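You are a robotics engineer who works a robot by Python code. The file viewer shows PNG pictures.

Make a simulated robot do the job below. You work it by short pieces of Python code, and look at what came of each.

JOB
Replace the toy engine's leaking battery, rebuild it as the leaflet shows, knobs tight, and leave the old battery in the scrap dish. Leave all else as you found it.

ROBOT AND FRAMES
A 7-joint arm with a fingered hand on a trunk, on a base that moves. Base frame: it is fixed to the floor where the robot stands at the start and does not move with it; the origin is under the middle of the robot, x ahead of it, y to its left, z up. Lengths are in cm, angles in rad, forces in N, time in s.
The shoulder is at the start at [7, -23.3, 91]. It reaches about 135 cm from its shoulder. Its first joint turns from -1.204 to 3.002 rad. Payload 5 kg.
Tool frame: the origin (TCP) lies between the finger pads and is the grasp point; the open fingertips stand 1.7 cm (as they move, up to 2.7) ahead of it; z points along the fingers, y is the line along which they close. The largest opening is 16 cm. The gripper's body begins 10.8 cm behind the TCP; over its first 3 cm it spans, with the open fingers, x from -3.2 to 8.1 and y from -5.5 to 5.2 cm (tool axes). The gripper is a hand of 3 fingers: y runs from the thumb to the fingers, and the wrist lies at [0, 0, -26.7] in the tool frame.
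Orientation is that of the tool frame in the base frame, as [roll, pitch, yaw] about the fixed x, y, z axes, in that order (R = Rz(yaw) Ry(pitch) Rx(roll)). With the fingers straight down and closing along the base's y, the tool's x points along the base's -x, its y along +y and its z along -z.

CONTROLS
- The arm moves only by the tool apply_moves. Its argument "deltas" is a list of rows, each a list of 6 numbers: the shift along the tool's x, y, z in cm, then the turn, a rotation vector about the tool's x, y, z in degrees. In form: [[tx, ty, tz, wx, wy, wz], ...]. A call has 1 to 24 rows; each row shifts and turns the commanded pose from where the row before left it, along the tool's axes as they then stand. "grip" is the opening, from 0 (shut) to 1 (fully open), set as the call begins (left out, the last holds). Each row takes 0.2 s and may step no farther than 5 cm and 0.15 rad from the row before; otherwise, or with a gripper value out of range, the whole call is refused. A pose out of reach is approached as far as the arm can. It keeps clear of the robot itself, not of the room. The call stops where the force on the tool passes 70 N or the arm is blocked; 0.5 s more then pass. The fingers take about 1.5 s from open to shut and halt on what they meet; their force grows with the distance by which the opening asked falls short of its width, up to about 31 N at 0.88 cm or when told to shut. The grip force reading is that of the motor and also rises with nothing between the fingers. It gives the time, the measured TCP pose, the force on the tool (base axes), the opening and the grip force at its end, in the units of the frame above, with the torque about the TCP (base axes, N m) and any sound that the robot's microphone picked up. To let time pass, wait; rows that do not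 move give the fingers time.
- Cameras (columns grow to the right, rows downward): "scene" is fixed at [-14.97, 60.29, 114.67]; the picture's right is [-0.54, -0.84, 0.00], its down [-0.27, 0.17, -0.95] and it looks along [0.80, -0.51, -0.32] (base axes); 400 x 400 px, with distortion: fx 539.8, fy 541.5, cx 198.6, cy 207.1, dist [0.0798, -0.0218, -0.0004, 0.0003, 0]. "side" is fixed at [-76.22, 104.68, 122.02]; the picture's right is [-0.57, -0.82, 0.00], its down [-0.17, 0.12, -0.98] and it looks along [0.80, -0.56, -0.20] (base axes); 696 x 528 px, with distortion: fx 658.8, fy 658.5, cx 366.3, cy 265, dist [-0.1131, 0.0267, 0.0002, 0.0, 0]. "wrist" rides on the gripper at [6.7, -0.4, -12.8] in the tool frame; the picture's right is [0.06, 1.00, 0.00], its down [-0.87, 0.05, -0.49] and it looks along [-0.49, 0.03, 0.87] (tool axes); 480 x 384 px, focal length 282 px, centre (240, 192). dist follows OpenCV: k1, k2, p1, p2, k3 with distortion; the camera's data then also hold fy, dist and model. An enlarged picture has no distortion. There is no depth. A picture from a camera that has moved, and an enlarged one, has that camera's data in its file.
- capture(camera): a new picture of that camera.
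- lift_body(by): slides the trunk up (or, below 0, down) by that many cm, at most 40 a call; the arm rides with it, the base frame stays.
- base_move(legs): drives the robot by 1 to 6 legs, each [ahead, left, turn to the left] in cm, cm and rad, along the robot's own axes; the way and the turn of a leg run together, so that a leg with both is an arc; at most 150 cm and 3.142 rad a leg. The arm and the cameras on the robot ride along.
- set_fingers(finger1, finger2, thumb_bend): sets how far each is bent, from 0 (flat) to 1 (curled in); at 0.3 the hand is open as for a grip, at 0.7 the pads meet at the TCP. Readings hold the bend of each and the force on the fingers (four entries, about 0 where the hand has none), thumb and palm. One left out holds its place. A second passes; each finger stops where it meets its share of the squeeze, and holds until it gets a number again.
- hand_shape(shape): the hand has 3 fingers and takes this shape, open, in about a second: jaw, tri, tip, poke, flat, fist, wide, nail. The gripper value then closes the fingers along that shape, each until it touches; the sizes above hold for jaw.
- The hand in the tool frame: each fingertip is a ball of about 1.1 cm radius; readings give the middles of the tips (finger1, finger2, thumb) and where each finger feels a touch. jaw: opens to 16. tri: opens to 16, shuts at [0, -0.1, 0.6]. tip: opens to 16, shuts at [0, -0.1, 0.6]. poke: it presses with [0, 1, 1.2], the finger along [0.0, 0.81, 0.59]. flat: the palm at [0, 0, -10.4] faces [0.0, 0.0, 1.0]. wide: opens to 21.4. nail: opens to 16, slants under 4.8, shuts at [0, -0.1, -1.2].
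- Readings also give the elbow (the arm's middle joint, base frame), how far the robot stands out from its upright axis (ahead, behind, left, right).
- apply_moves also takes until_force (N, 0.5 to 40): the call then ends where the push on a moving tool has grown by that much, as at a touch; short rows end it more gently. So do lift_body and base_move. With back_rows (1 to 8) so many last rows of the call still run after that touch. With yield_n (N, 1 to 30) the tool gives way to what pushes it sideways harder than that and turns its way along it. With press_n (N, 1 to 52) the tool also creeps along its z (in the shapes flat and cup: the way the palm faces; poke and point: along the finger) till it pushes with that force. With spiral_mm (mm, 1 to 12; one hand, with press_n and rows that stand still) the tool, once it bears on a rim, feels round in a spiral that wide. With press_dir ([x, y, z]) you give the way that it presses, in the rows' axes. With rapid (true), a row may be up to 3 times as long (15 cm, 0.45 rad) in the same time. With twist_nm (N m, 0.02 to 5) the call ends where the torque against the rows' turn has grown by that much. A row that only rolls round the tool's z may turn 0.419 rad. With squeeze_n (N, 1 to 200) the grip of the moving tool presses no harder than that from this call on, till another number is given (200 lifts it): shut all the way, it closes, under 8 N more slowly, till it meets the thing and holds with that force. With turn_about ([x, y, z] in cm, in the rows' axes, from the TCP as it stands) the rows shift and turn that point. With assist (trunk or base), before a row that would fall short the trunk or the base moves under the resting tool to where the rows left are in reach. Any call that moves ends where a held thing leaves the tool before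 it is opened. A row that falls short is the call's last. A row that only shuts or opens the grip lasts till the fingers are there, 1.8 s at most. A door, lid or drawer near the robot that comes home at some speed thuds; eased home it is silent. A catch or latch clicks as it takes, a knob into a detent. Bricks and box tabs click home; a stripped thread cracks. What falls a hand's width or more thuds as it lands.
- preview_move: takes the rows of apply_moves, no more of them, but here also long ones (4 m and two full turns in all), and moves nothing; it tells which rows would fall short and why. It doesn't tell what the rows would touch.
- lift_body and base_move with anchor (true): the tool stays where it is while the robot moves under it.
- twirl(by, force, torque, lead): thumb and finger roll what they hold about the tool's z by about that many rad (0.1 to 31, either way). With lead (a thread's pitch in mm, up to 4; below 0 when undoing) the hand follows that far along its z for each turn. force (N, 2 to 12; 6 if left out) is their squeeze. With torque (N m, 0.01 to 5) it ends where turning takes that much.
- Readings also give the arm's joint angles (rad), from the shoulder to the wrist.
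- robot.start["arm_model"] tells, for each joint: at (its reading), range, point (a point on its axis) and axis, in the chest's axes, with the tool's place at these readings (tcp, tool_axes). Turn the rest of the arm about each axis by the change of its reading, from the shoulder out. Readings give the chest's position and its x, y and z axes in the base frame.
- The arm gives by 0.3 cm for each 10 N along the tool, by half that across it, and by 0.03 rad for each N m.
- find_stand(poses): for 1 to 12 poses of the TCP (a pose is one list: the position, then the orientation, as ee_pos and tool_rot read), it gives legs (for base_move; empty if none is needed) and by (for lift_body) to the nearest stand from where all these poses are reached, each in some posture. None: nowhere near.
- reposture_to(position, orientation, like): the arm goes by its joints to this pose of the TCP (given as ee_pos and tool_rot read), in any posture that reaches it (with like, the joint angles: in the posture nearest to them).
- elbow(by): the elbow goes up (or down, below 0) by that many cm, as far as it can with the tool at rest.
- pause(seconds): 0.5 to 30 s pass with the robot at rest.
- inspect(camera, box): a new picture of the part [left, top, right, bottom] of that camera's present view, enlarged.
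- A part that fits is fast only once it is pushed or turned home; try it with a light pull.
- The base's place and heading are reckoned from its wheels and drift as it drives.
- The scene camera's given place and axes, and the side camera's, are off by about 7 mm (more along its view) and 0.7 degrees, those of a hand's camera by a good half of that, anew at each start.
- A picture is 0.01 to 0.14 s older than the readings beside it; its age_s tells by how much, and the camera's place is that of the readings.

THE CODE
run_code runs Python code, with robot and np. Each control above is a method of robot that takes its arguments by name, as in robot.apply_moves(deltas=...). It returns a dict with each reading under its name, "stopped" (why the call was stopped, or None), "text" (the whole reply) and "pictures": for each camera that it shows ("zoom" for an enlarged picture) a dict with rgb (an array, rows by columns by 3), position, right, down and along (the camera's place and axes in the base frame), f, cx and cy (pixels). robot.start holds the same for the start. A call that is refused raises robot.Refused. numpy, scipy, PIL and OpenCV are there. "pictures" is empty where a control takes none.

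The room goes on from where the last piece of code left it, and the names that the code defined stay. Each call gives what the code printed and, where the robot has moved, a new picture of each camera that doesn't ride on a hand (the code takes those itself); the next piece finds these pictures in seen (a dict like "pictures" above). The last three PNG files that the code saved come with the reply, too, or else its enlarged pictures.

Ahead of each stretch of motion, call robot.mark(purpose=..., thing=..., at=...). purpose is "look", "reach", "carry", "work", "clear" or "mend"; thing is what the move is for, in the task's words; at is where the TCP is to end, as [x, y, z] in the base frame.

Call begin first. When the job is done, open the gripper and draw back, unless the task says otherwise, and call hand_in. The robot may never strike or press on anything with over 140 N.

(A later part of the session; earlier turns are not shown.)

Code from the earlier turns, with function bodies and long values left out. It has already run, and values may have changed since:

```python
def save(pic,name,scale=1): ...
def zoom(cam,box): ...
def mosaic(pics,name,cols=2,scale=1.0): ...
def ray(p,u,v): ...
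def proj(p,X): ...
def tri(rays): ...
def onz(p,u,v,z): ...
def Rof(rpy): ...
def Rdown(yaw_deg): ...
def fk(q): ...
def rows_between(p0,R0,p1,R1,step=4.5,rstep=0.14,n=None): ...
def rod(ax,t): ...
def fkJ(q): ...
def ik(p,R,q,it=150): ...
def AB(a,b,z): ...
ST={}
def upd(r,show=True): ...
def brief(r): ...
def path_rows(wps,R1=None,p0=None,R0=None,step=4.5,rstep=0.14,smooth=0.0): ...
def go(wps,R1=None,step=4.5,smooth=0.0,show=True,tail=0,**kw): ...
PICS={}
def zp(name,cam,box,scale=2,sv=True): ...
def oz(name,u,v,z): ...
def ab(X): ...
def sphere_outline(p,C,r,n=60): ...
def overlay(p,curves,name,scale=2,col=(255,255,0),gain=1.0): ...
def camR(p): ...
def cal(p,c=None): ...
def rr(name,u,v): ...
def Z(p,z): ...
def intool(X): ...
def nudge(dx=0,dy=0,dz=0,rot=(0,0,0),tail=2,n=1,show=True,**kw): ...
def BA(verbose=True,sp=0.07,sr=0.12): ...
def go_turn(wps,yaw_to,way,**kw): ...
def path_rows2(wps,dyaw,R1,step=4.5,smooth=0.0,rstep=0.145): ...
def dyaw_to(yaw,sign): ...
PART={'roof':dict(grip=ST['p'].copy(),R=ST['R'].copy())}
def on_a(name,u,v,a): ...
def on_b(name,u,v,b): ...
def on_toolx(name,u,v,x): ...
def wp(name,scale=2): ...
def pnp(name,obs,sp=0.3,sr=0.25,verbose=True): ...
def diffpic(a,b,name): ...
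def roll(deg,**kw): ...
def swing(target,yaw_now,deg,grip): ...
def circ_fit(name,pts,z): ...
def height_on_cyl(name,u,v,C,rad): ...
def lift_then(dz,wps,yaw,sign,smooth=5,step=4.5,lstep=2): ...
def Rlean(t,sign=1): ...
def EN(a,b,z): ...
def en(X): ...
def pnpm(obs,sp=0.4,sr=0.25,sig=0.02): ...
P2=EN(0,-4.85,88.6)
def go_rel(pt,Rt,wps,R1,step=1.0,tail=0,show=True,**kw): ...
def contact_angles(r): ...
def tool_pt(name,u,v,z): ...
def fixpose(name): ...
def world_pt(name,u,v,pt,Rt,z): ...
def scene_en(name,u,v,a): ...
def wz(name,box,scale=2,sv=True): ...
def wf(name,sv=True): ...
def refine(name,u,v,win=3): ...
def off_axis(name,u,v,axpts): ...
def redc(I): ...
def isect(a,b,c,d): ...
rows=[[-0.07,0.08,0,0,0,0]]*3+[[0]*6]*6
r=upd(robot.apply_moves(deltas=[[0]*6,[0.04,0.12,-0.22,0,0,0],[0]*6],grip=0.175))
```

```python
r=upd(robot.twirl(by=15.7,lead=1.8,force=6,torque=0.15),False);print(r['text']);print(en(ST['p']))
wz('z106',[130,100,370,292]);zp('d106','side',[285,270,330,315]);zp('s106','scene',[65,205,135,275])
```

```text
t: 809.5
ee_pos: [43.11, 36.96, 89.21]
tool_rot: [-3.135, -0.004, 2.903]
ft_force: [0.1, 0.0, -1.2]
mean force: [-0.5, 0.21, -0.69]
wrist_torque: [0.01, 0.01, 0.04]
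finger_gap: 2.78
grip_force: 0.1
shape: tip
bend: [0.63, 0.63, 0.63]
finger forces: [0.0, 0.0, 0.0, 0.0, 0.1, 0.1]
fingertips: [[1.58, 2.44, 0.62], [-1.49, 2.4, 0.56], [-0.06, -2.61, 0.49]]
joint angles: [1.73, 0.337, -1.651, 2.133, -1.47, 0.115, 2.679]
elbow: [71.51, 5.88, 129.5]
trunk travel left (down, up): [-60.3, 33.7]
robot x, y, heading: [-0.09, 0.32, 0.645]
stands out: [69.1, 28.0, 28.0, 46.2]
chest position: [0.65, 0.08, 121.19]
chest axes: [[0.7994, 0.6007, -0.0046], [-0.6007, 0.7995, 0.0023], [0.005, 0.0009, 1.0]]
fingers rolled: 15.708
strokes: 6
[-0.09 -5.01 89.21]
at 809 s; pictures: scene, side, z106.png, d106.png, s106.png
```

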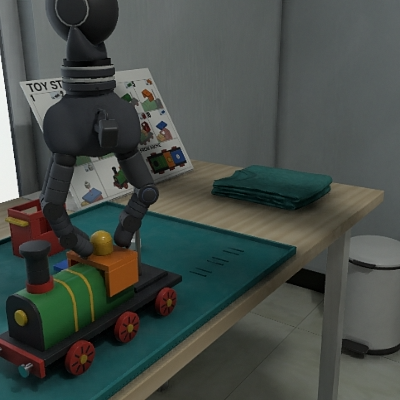

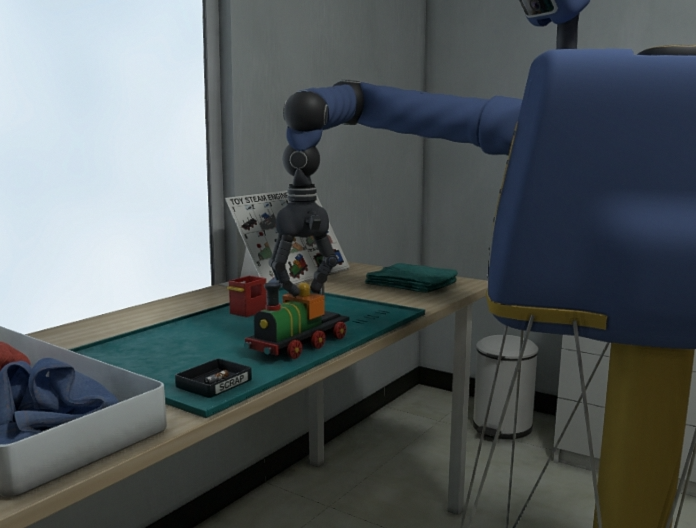

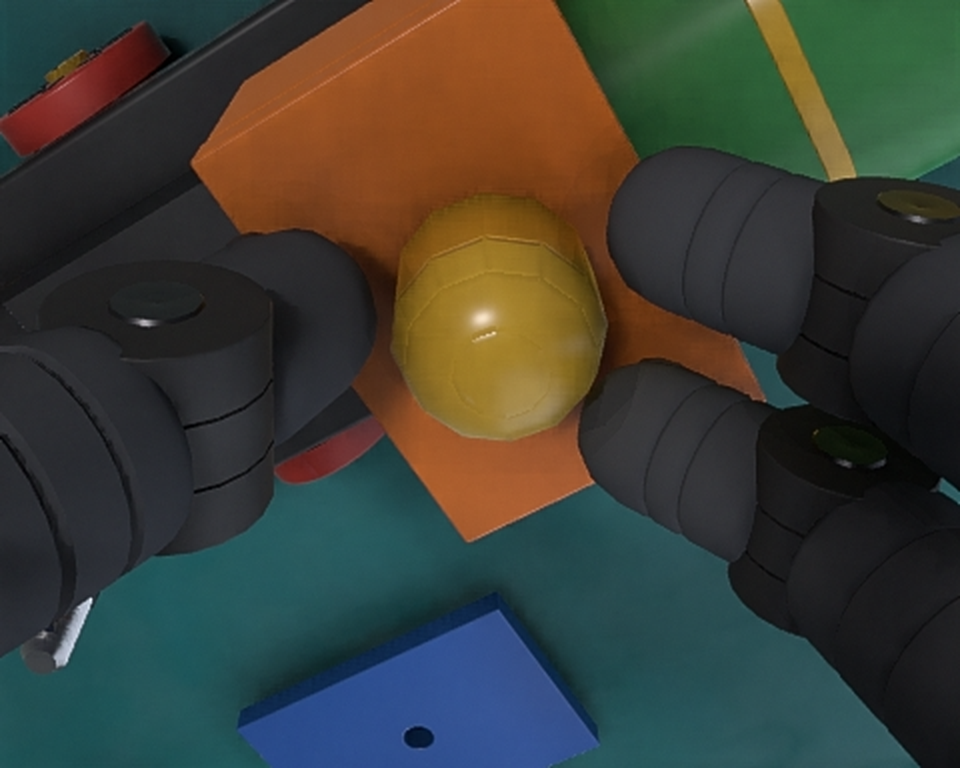

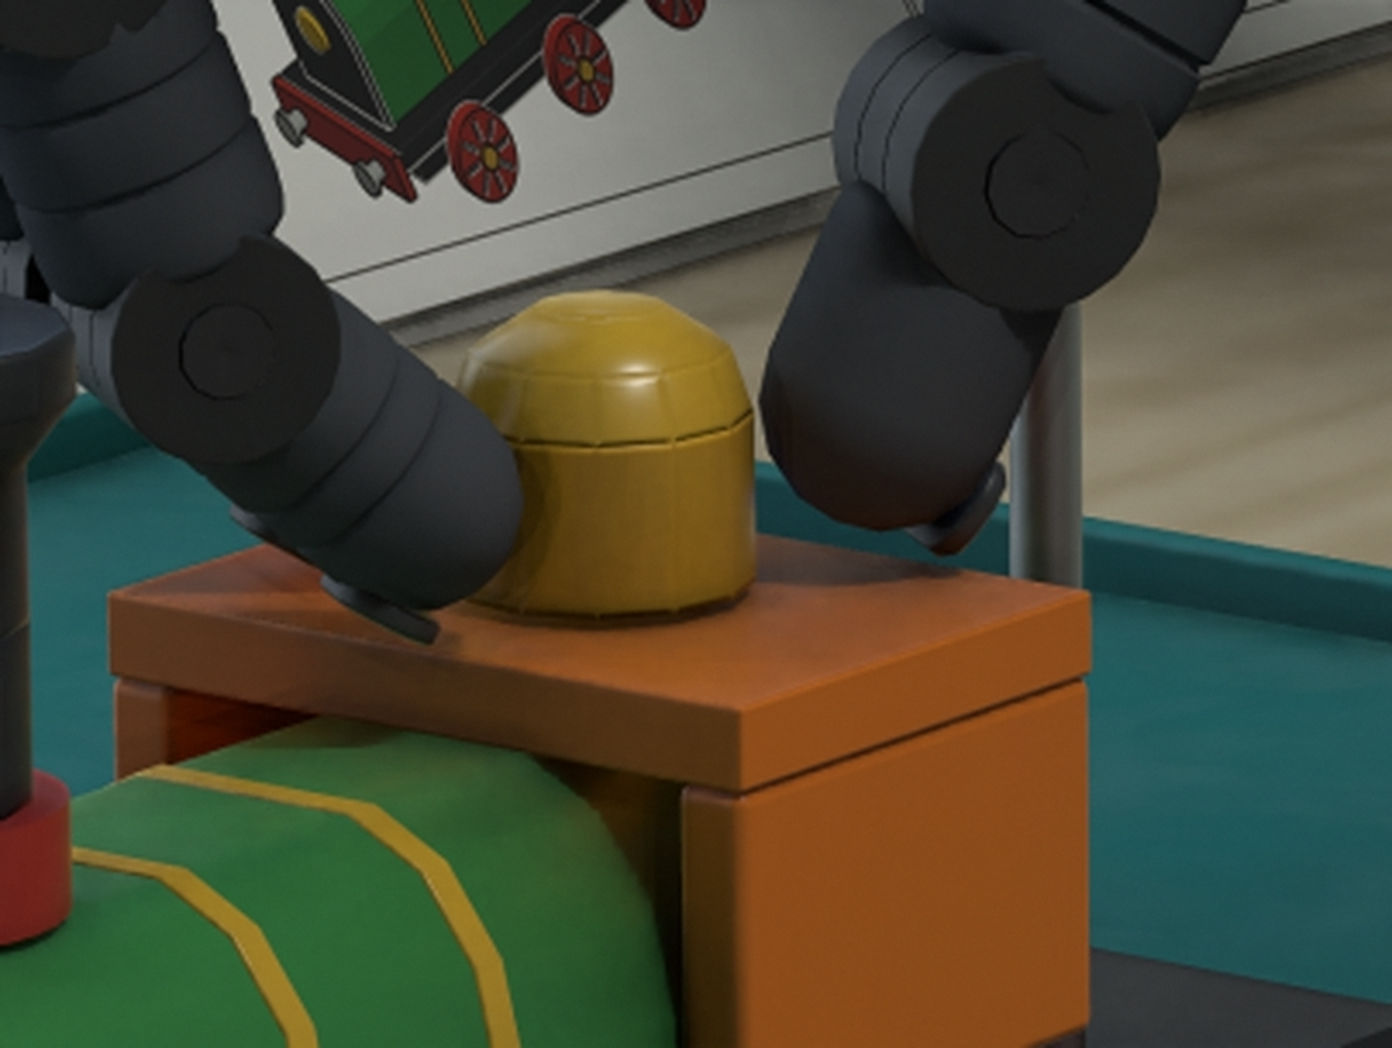

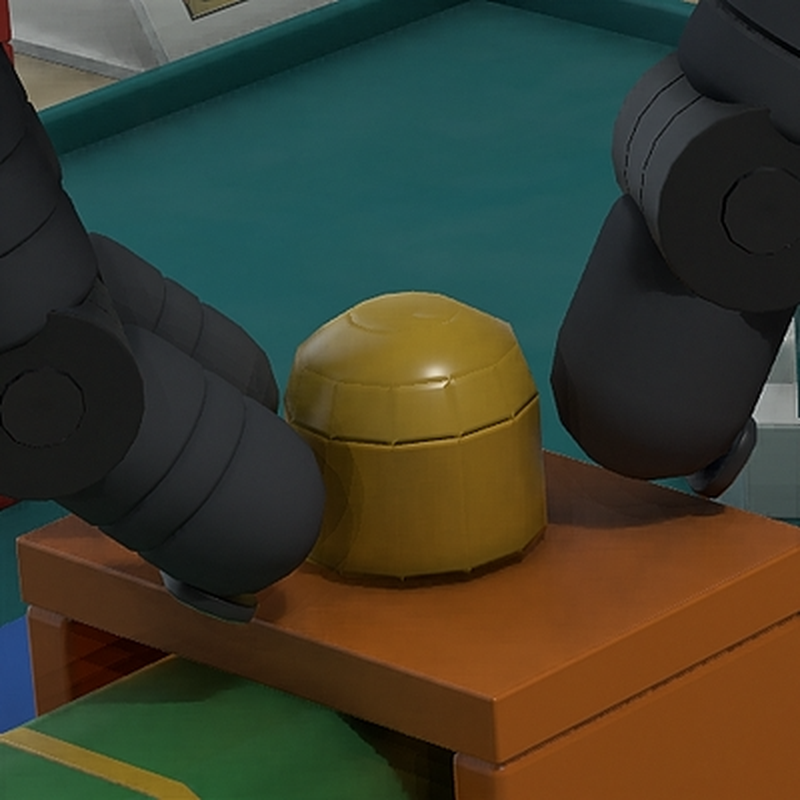

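```python
r=upd(robot.elbow(by=12),False);print(en(ST['p']),en(PICS['z106']['tp']),r['text'].split('joint angles')[1][:60])
r=upd(robot.apply_moves(deltas=[[0.0,0.05,-0.15,0,0,0]]),False);print(en(ST['p']))
r=upd(robot.twirl(by=9.4,lead=1.0,force=7,torque=0.15),False);print(r['text']);print(en(ST['p']))
wz('z107',[130,100,370,292]);zp('d107','side',[285,270,330,315]);zp('s107','scene',[65,205,135,275])
```

```text
[-0.08 -4.88 89.24] [-0.16 -5.05 89.26] : [1.948, 0.295, -1.908, 2.149, -1.19, 0.187, 2.71]
elbow: [
[-0.13 -4.87 89.5 ]
t: 846.2
ee_pos: [42.93, 36.81, 89.11]
tool_rot: [3.134, -0.013, -1.621]
ft_force: [0.9, -0.2, -0.1]
mean force: [-0.04, -0.64, 0.36]
wrist_torque: [0.01, -0.08, -0.02]
finger_gap: 2.67
grip_force: 0.1
shape: tip
bend: [0.63, 0.63, 0.63]
finger forces: [0.0, 0.0, 0.0, 0.0, 0.4, 0.0]
fingertips: [[1.58, 2.44, 0.62], [-1.49, 2.4, 0.56], [-0.06, -2.61, 0.49]]
touch: [-, -, [-0.08, -1.54, 0.42]]
joint angles: [1.784, 0.326, -1.717, 2.135, -1.403, 0.14, 0.929]
elbow: [70.64, 5.95, 132.09]
trunk travel left (down, up): [-60.3, 33.7]
robot x, y, heading: [-0.09, 0.32, 0.645]
stands out: [68.8, 28.0, 28.0, 46.1]
chest position: [0.65, 0.07, 121.19]
chest axes: [[0.7995, 0.6007, -0.0046], [-0.6007, 0.7995, 0.0024], [0.0051, 0.0008, 1.0]]
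fingers rolled: 4.52
strokes: 4
stopped: the twist at the wrist rose to the torque asked for
[-0.32 -5.08 89.11]
at 846 s; pictures: scene, side, z107.png, d107.png, s107.png
```

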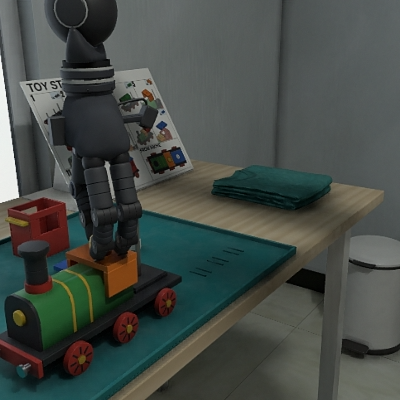

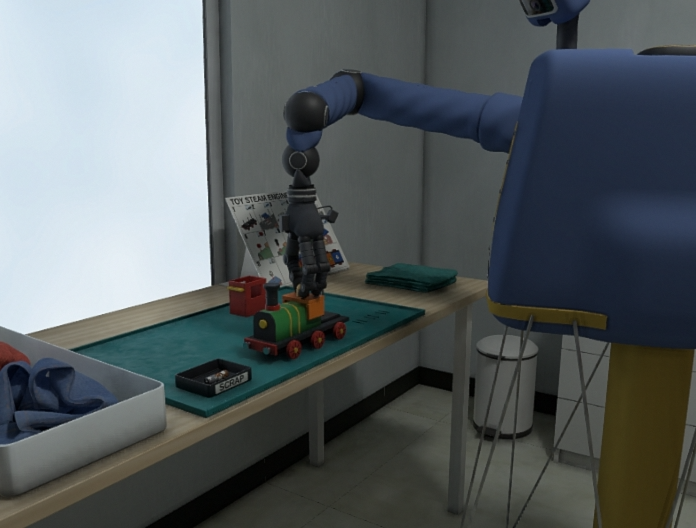

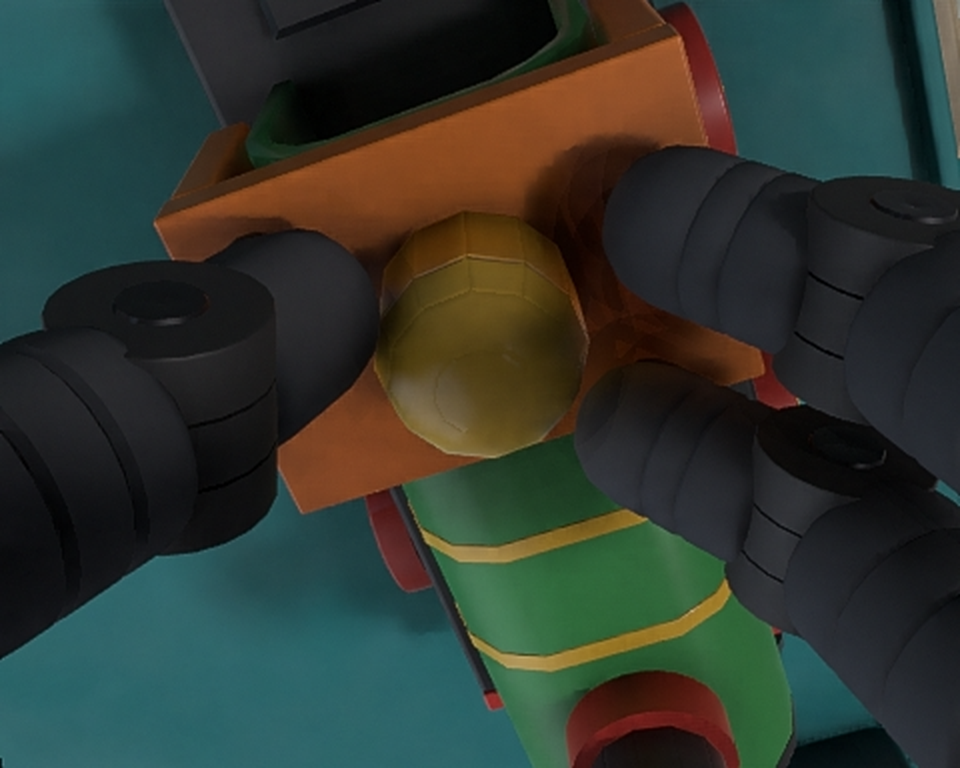

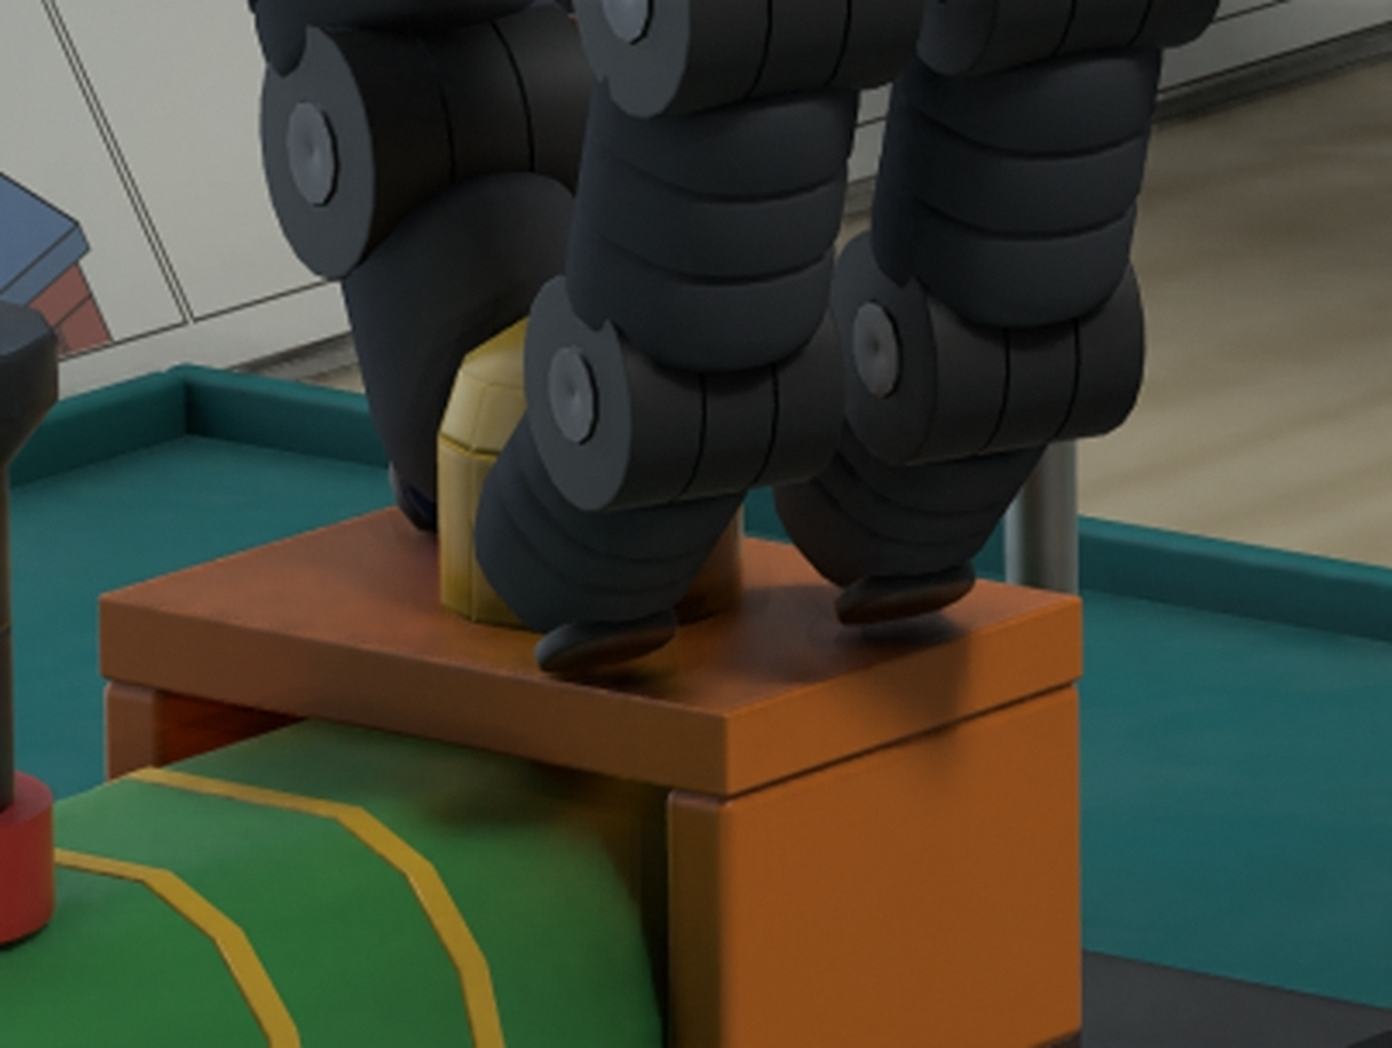

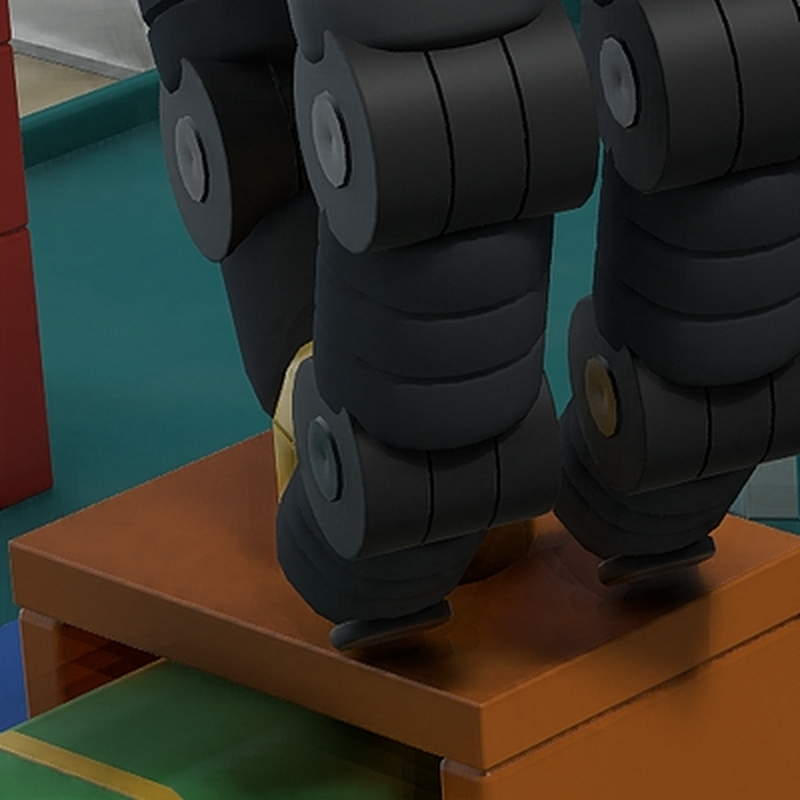

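```python
robot.mark(purpose='clear',thing='dome knob',at=list(map(float,Z(ST['p'],93))))
r=upd(robot.apply_moves(deltas=[[0,0,-0.2,0,0,0],[0,0,-1.0,0,0,0],[0,0,-2.0,0,0,0]],grip=0.3),False)
pk=PART['cab']['park']
robot.mark(purpose='reach',thing='cab',at=list(map(float,pk)))
rows=path_rows([Z(ST['p'],95.5),Z(pk,94),Z(pk,88)],Rdown(291.35),smooth=4,step=4)+[[0]*6]*2
r=upd(robot.apply_moves(deltas=rows,grip=0.56));print(ab(ST['p']),r['text'].split('joint angles')[1][:90])
wf('w108');zp('s108','scene',[60,190,150,280]);save(PICS['s19'],'a.png',2)
```

```text
t 849.6 p [72.39, 35.96, 88.17] rot [-3.139, -0.002, -1.201] F [-0.5, -0.3, -0.2] T [0.01, 0.04, -0.03] gap 9.0 gf 0.0 ff [0.1, 0.1, 0.0, 0.1, 0.0, 0.1] stop None ['mean force: [0.01, 0.38, -0.85]', "joints allow a turn about the tool's z of: [3.142, -2.967]"]
[80.54  6.79 88.17] : [1.984, 0.48, -2.147, 1.742, -1.143, 0.29, -0.079]
elbow: [71.52, -4.32, 140.5]
joints a
at 850 s; pictures: scene, side, w108.png, s108.png, a.png
```

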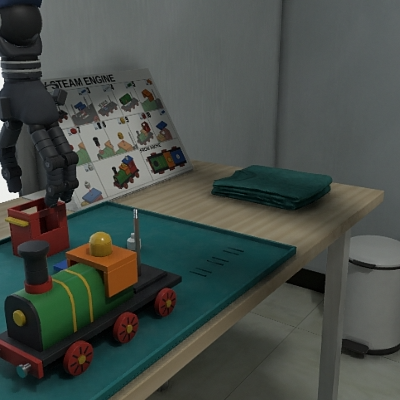

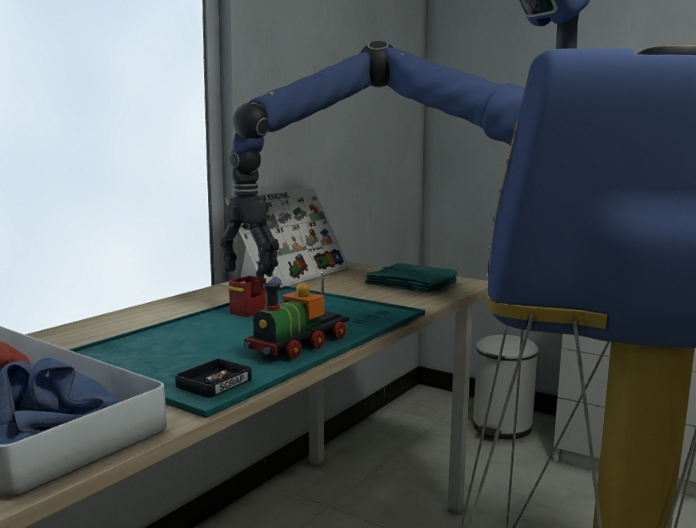

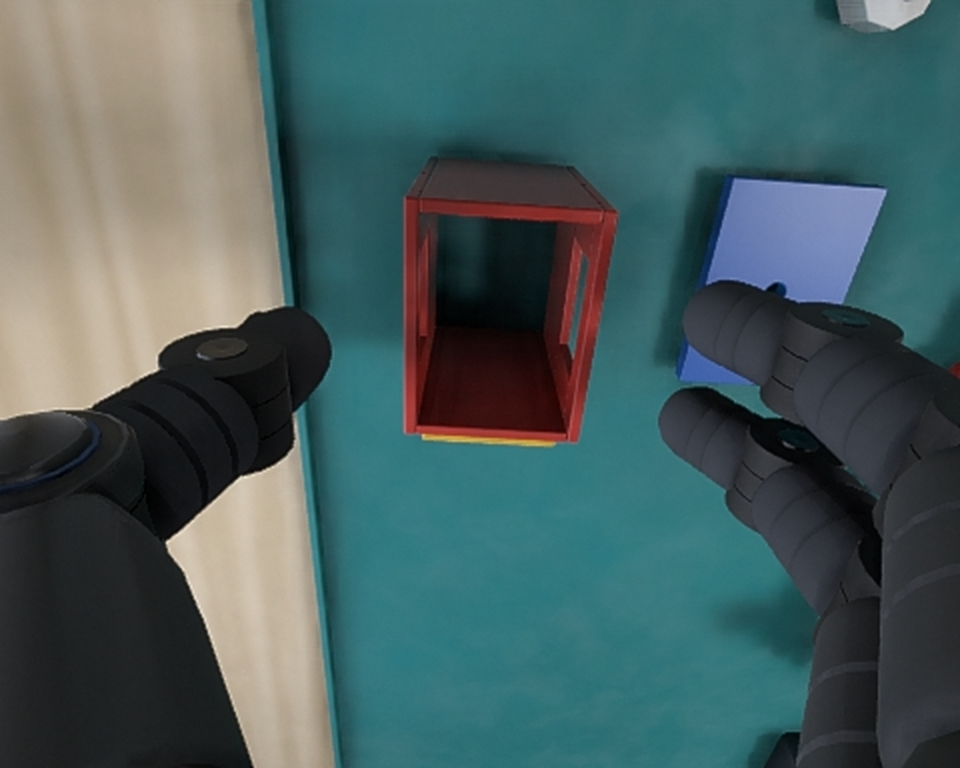

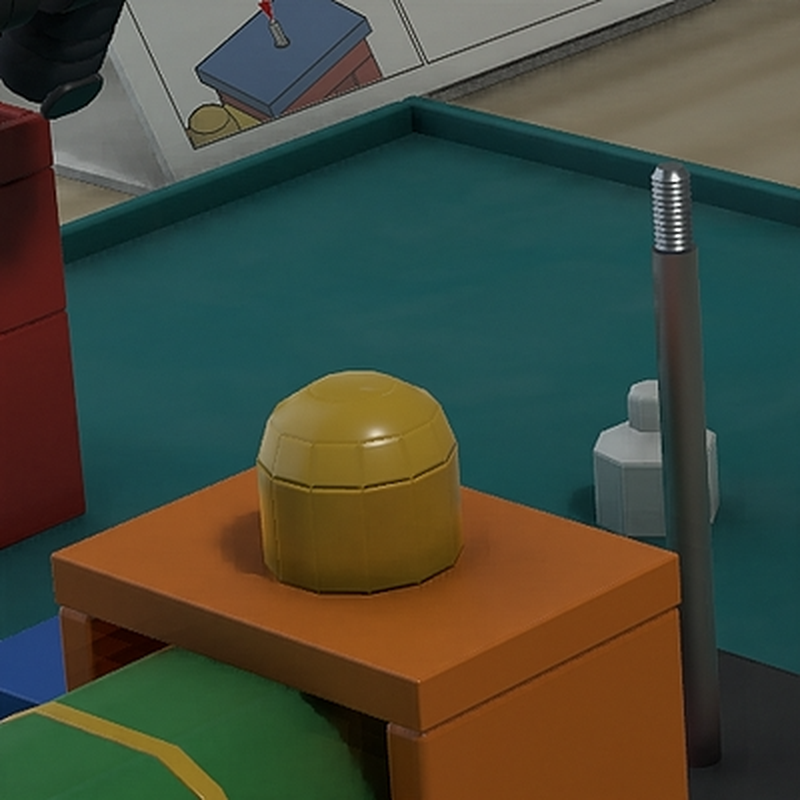

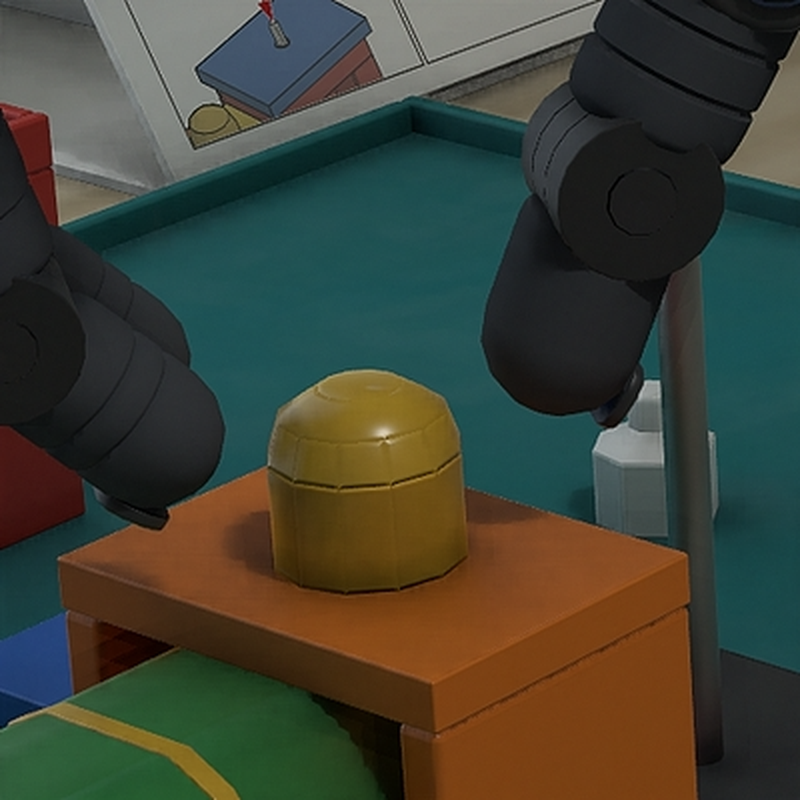

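```python
save(PICS['cab_g'],'a.png',2);save(PICS['cab_up'],'b.png',2);save(PICS['s17'],'c.png',2)
for n in['cab_g','cab_up','cab_p']:print(n,PICS[n]['f'],en(PICS[n]['tp']),PICS[n].get('position'))
```

```text
cab_g 281.8 [  0.27 -11.59  84.61] [48.57 24.9  97.4 ]
cab_up 281.8 [ -0.05 -11.69  97.25] [ 48.35  24.73 110.05]
cab_p 281.8 [ 26.91 -16.26  80.64] [75.07 30.21 93.41]
at 850 s; pictures: a.png, b.png, c.png
```

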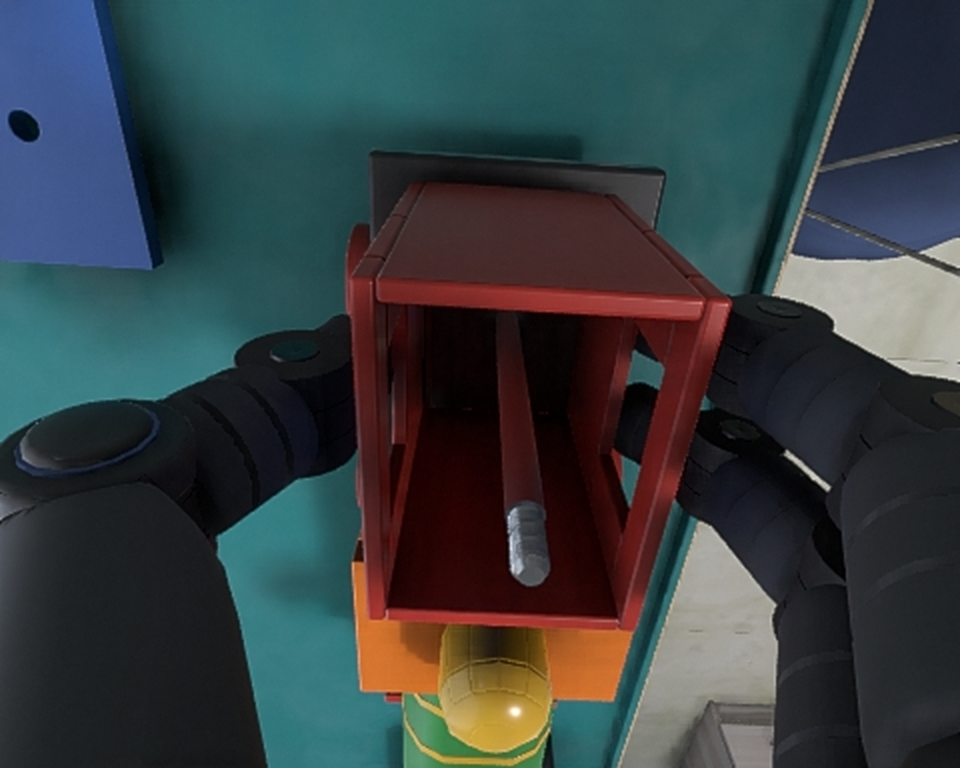

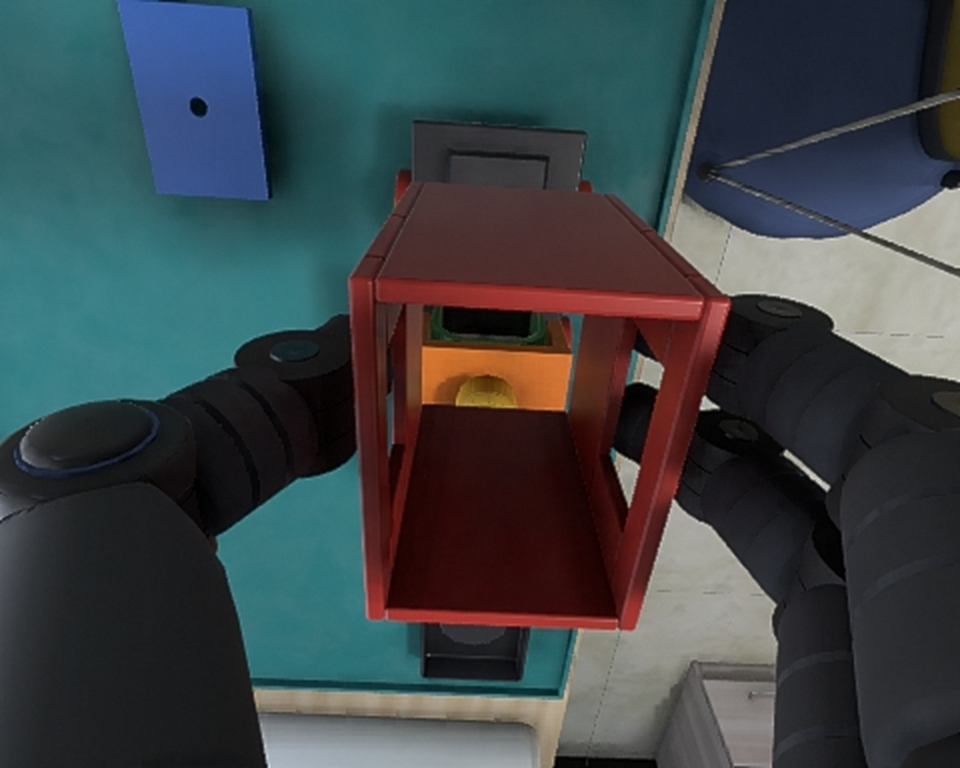

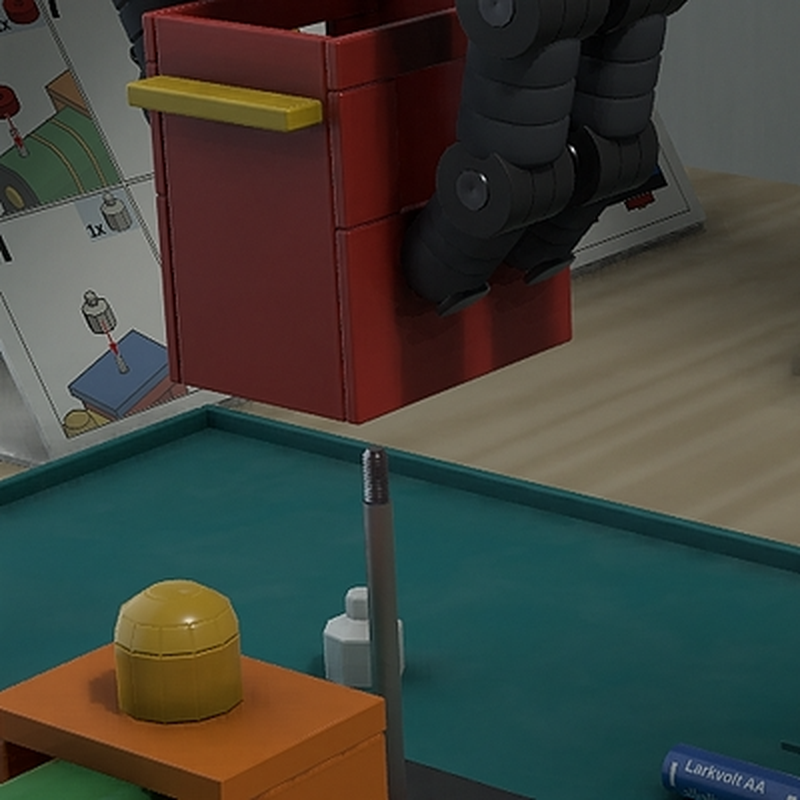

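```python
def rect(name,pts,z):
    c=np.array([tool_pt(name,*refine(name,u,v),z)[:2] for u,v in pts]) # rear-left, rear-right, front-right, front-left
    ex=(c[0]-c[3]+c[1]-c[2])/2;ey=(c[1]-c[0]+c[2]-c[3])/2
    ang=np.degrees((np.arctan2(ex[1],ex[0])*np.linalg.norm(ex)+np.arctan2(-ey[0],ey[1])*np.linalg.norm(ey))/(np.linalg.norm(ex)+np.linalg.norm(ey)))
    print(name,'centre',np.round(c.mean(0),2),'size',round(np.linalg.norm(ex),2),round(np.linalg.norm(ey),2),'angle',round(ang,2));return c.mean(0),ang
z0=0.5*(ST['p'][2]+PICS['w108']['tp'][2]);print(z0)
c,ang=rect('w108',[(404,198),(618,212),(579,442),(404,433)],z0-85.2)
c0,ang0=rect('cab_up',[(349,278),(730,299),(636,630),(368,619)],-4.55)
print('post in cab_g',tool_pt('cab_g',531,569,84.63-91.33))
dz=z0-80.66
rows=[[c[0]*0.5,c[1]*0.5,dz*0.25,0,0,ang/2]]*2+[[0,0,dz*f,0,0,0] for f in(0.25,0.17,0.08)]+[[0]*6]
r=upd(robot.apply_moves(deltas=rows,grip=0.49),False)
r=upd(robot.apply_moves(deltas=[[0]*6]*2,grip=0.0,squeeze_n=14));print(ab(ST['p']),contact_angles(r))
wf('w109')
```

```text
88.12189824932267
w108 centre [-0.26  0.02] size 7.5 5.72 angle -0.16
cab_up centre [0.06 0.05] size 7.47 5.65 angle -0.31
post in cab_g [ 0.28  0.1  -6.7 ]
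t 852.9 p [72.34, 36.44, 80.48] rot [-3.138, 0.0, -1.191] F [-0.4, -0.5, -0.3] T [-0.01, 0.0, -0.03] gap 5.26 gf 13.5 ff [7.1, 7.0, 0.0, 0.0, 14.3, 0.0] stop None ['mean force: [-0.05, -0.02, -0.13]', 'touch: [[1.43, 2.91, 0.57], [-1.51, 2.93, 0.58], [0.04, -2.96, 0.46]]', "joints allow a turn about the tool's z of: [3.142, -2.967]"]
[80.67  7.25 80.48] [-5.0, 0.0, -6.8]
at 853 s; pictures: scene, side, w109.png
```

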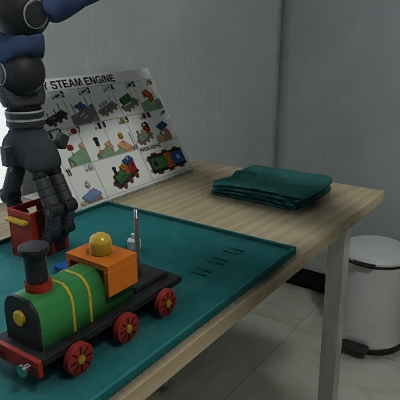

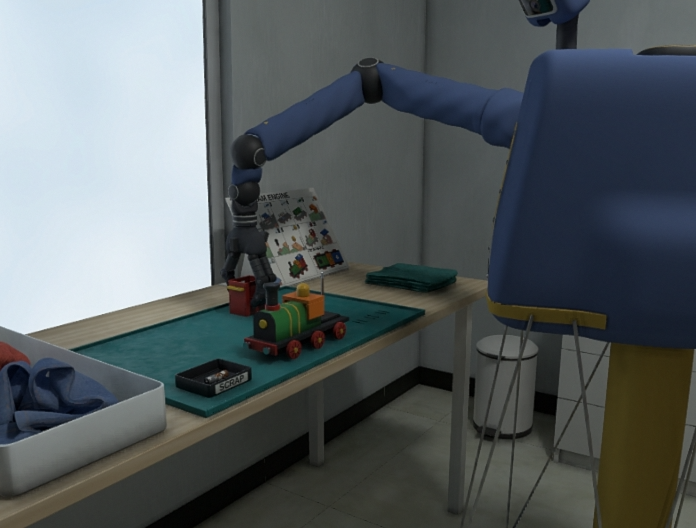

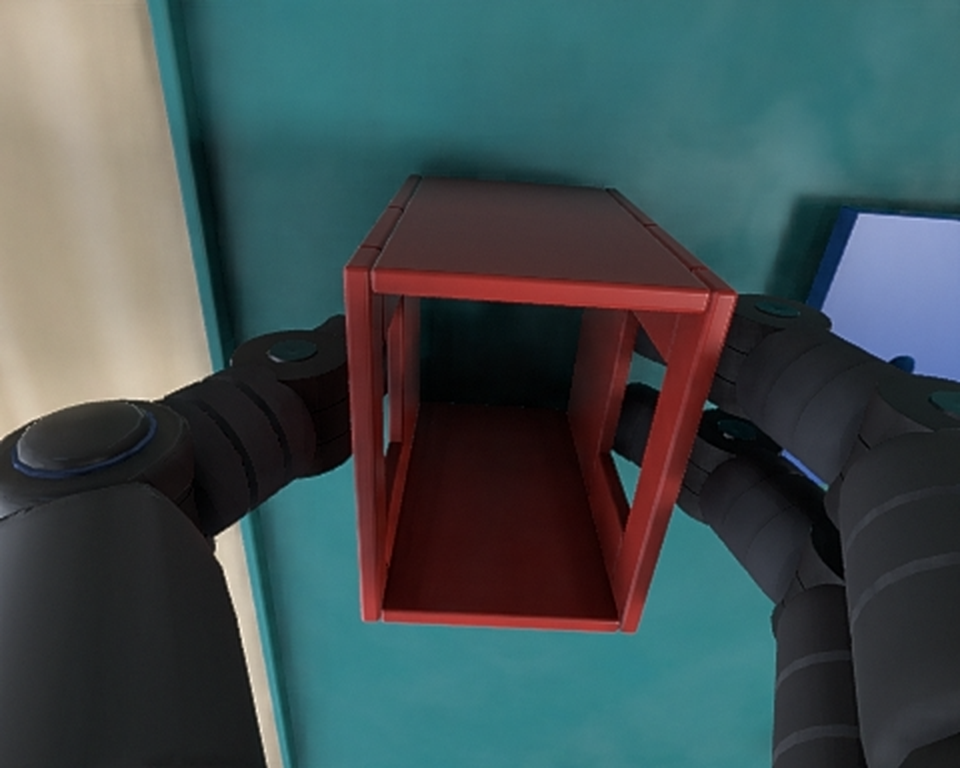

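```python
c,ang=rect('w109',[(345,268),(737,294),(637,632),(362,621)],-4.72)
yaw=290.7+ang
T=EN(0.05+c[1],-11.47+c[0],0)
robot.mark(purpose='carry',thing='cab',at=list(map(float,Z(T,84.55))))
p0=ST['p'].copy()
rows=path_rows([p0+[0,0,1.6]],step=0.8)
ST['p']=p0+[0,0,1.6]
rows+=path_rows([Z(p0,97.5),Z(T,97.5),Z(T,93.8)],Rdown(yaw),step=3.0,smooth=2.5)
ST['p']=p0
rows+=[[0,0,1.2,0,0,0],[0,0,0.7,0,0,0]]
print(len(rows))
r=upd(robot.apply_moves(deltas=rows+[[0]*6]*2));print(en(ST['p']))
wf('w110');zp('s110','scene',[70,180,180,290]);zp('d110','side',[290,262,350,322])
```

```text
w109 centre [0.21 0.02] size 7.46 5.66 angle 0.07
19
t 857.2 p [45.42, 31.25, 92.07] rot [3.141, -0.004, -1.208] F [-0.4, 0.2, -1.1] T [-0.05, -0.03, 0.03] gap 5.26 gf 13.7 ff [7.3, 6.8, 0.0, 0.1, 13.9, 0.0] stop None ['mean force: [0.02, 0.26, -0.67]', 'touch: [[1.58, 2.9, 0.62], [-1.46, 2.89, 0.62], [-0.01, -2.87, 0.55]]', "joints allow a turn about the tool's z of: [2.443, -3.491]"]
[ -0.03 -11.16  92.07]
at 857 s; pictures: scene, side, w110.png, s110.png, d110.png
```

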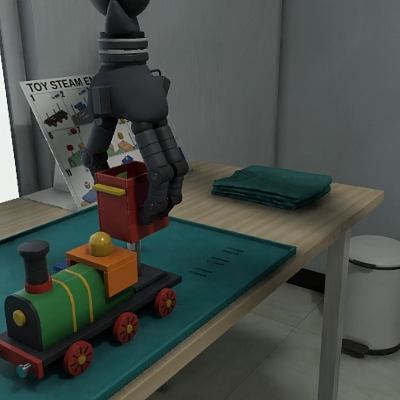

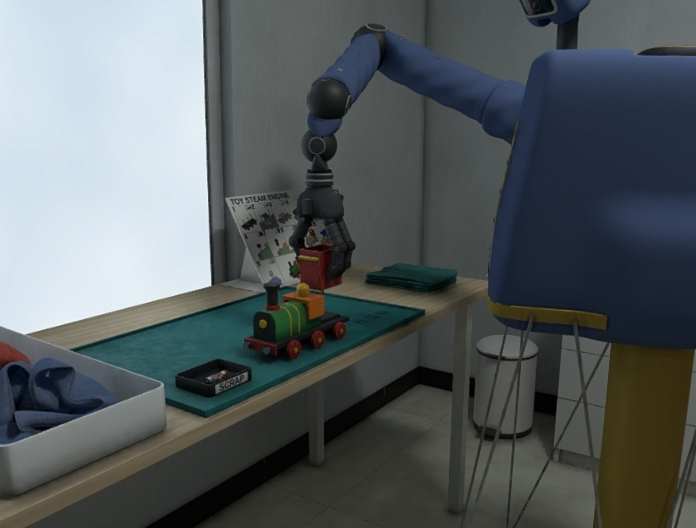

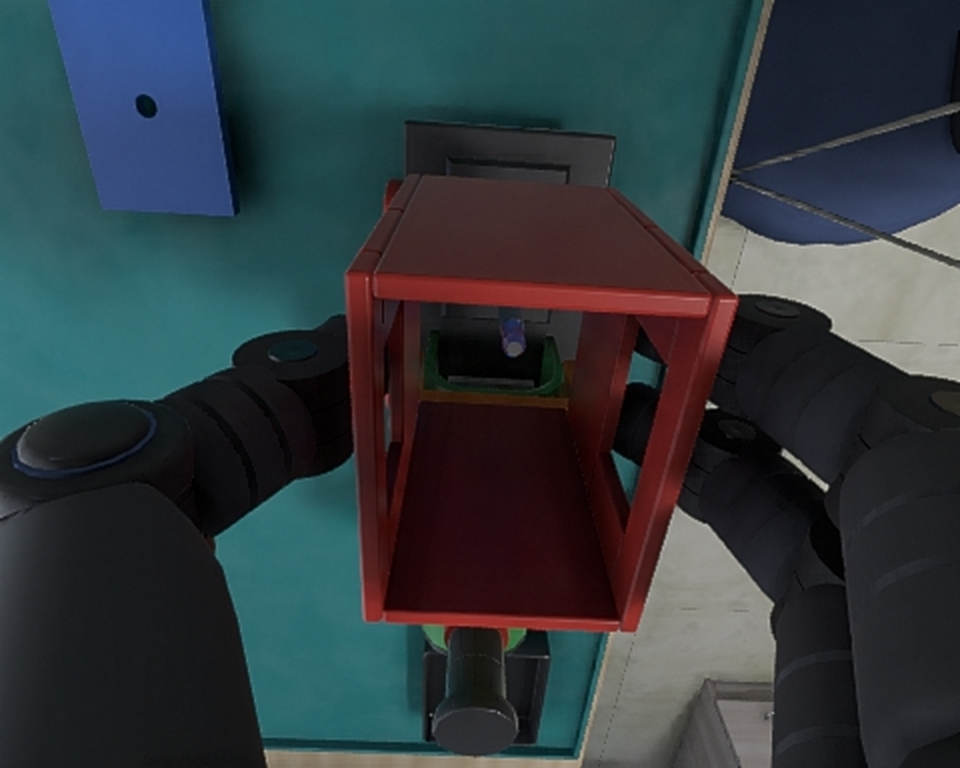

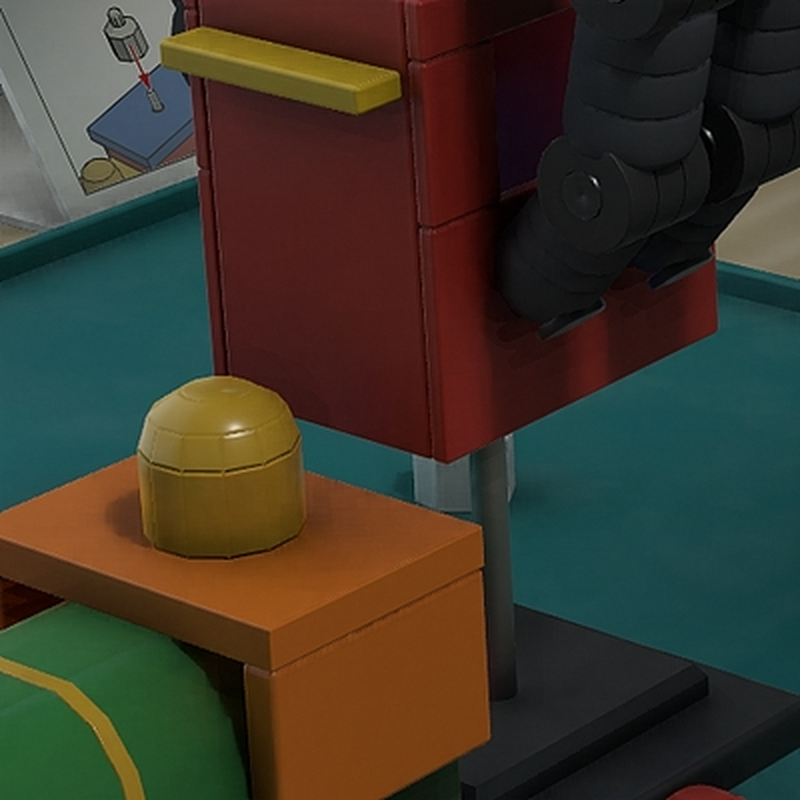

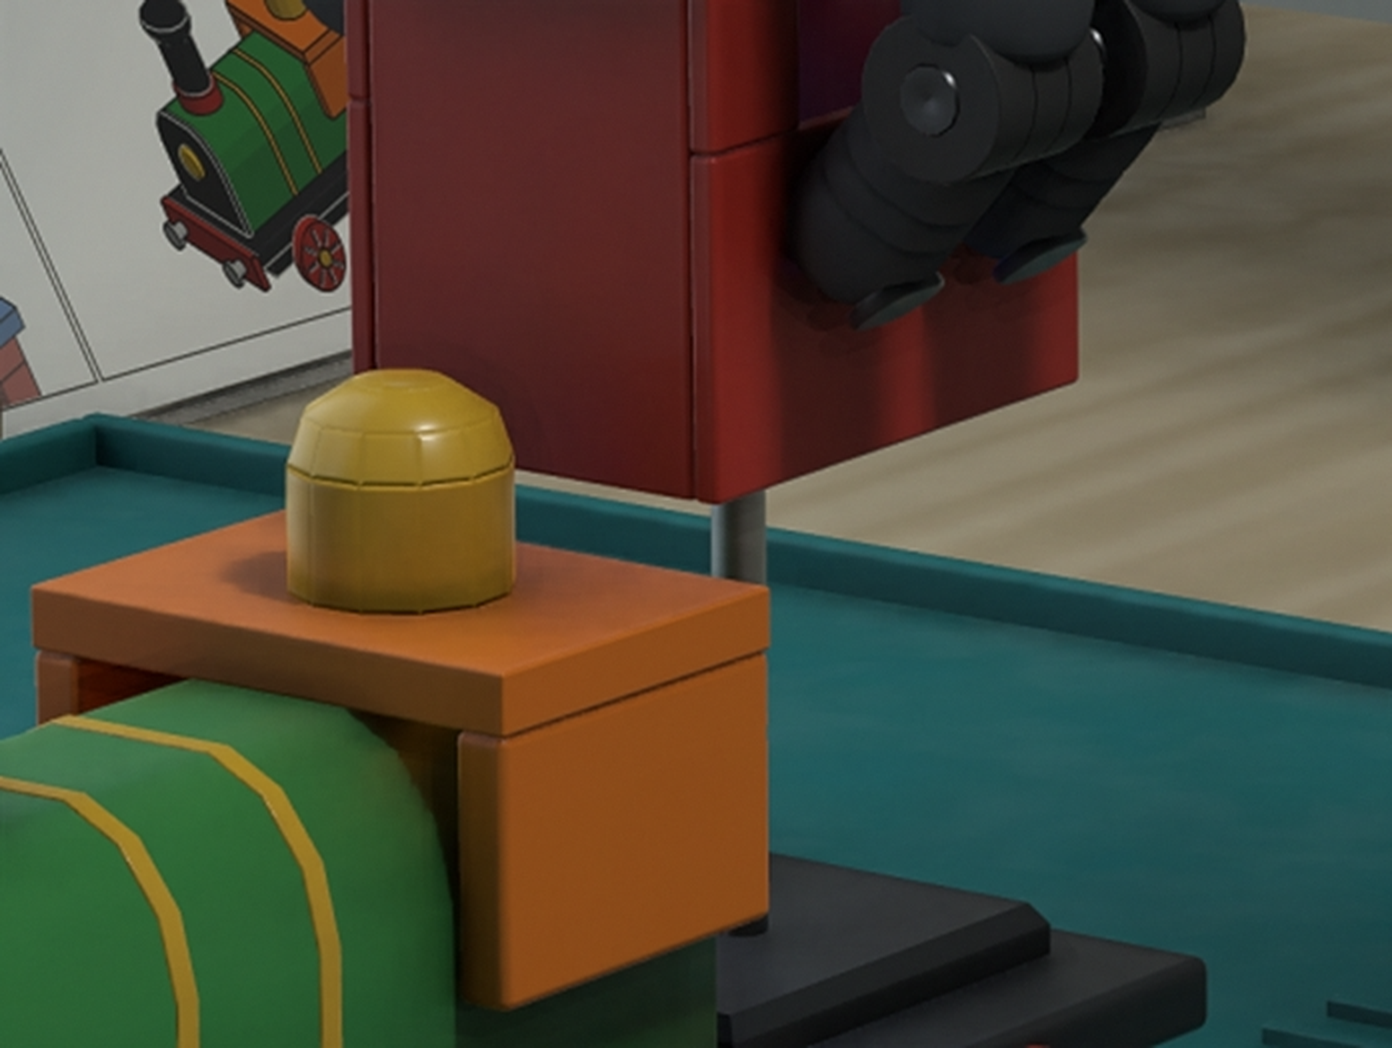

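```python
wz('z110',[180,50,330,170]);wz('z110b',[190,130,310,226])
z0=0.5*(ST['p'][2]+PICS['w110']['tp'][2]);print(z0,en(PICS['w110']['tp']))
print('post',tool_pt('w110',514,348,z0-91.33))
c,ang=rect('w110',[(346,273),(738,298),(637,632),(362,621)],-4.72)
```

```text
92.07288624774696 [  0.25 -11.2   92.08]
post [0.31 0.23 0.74]
w110 centre [0.19 0.03] size 7.42 5.64 angle -0.16
at 857 s; pictures: z110.png, z110b.png
```

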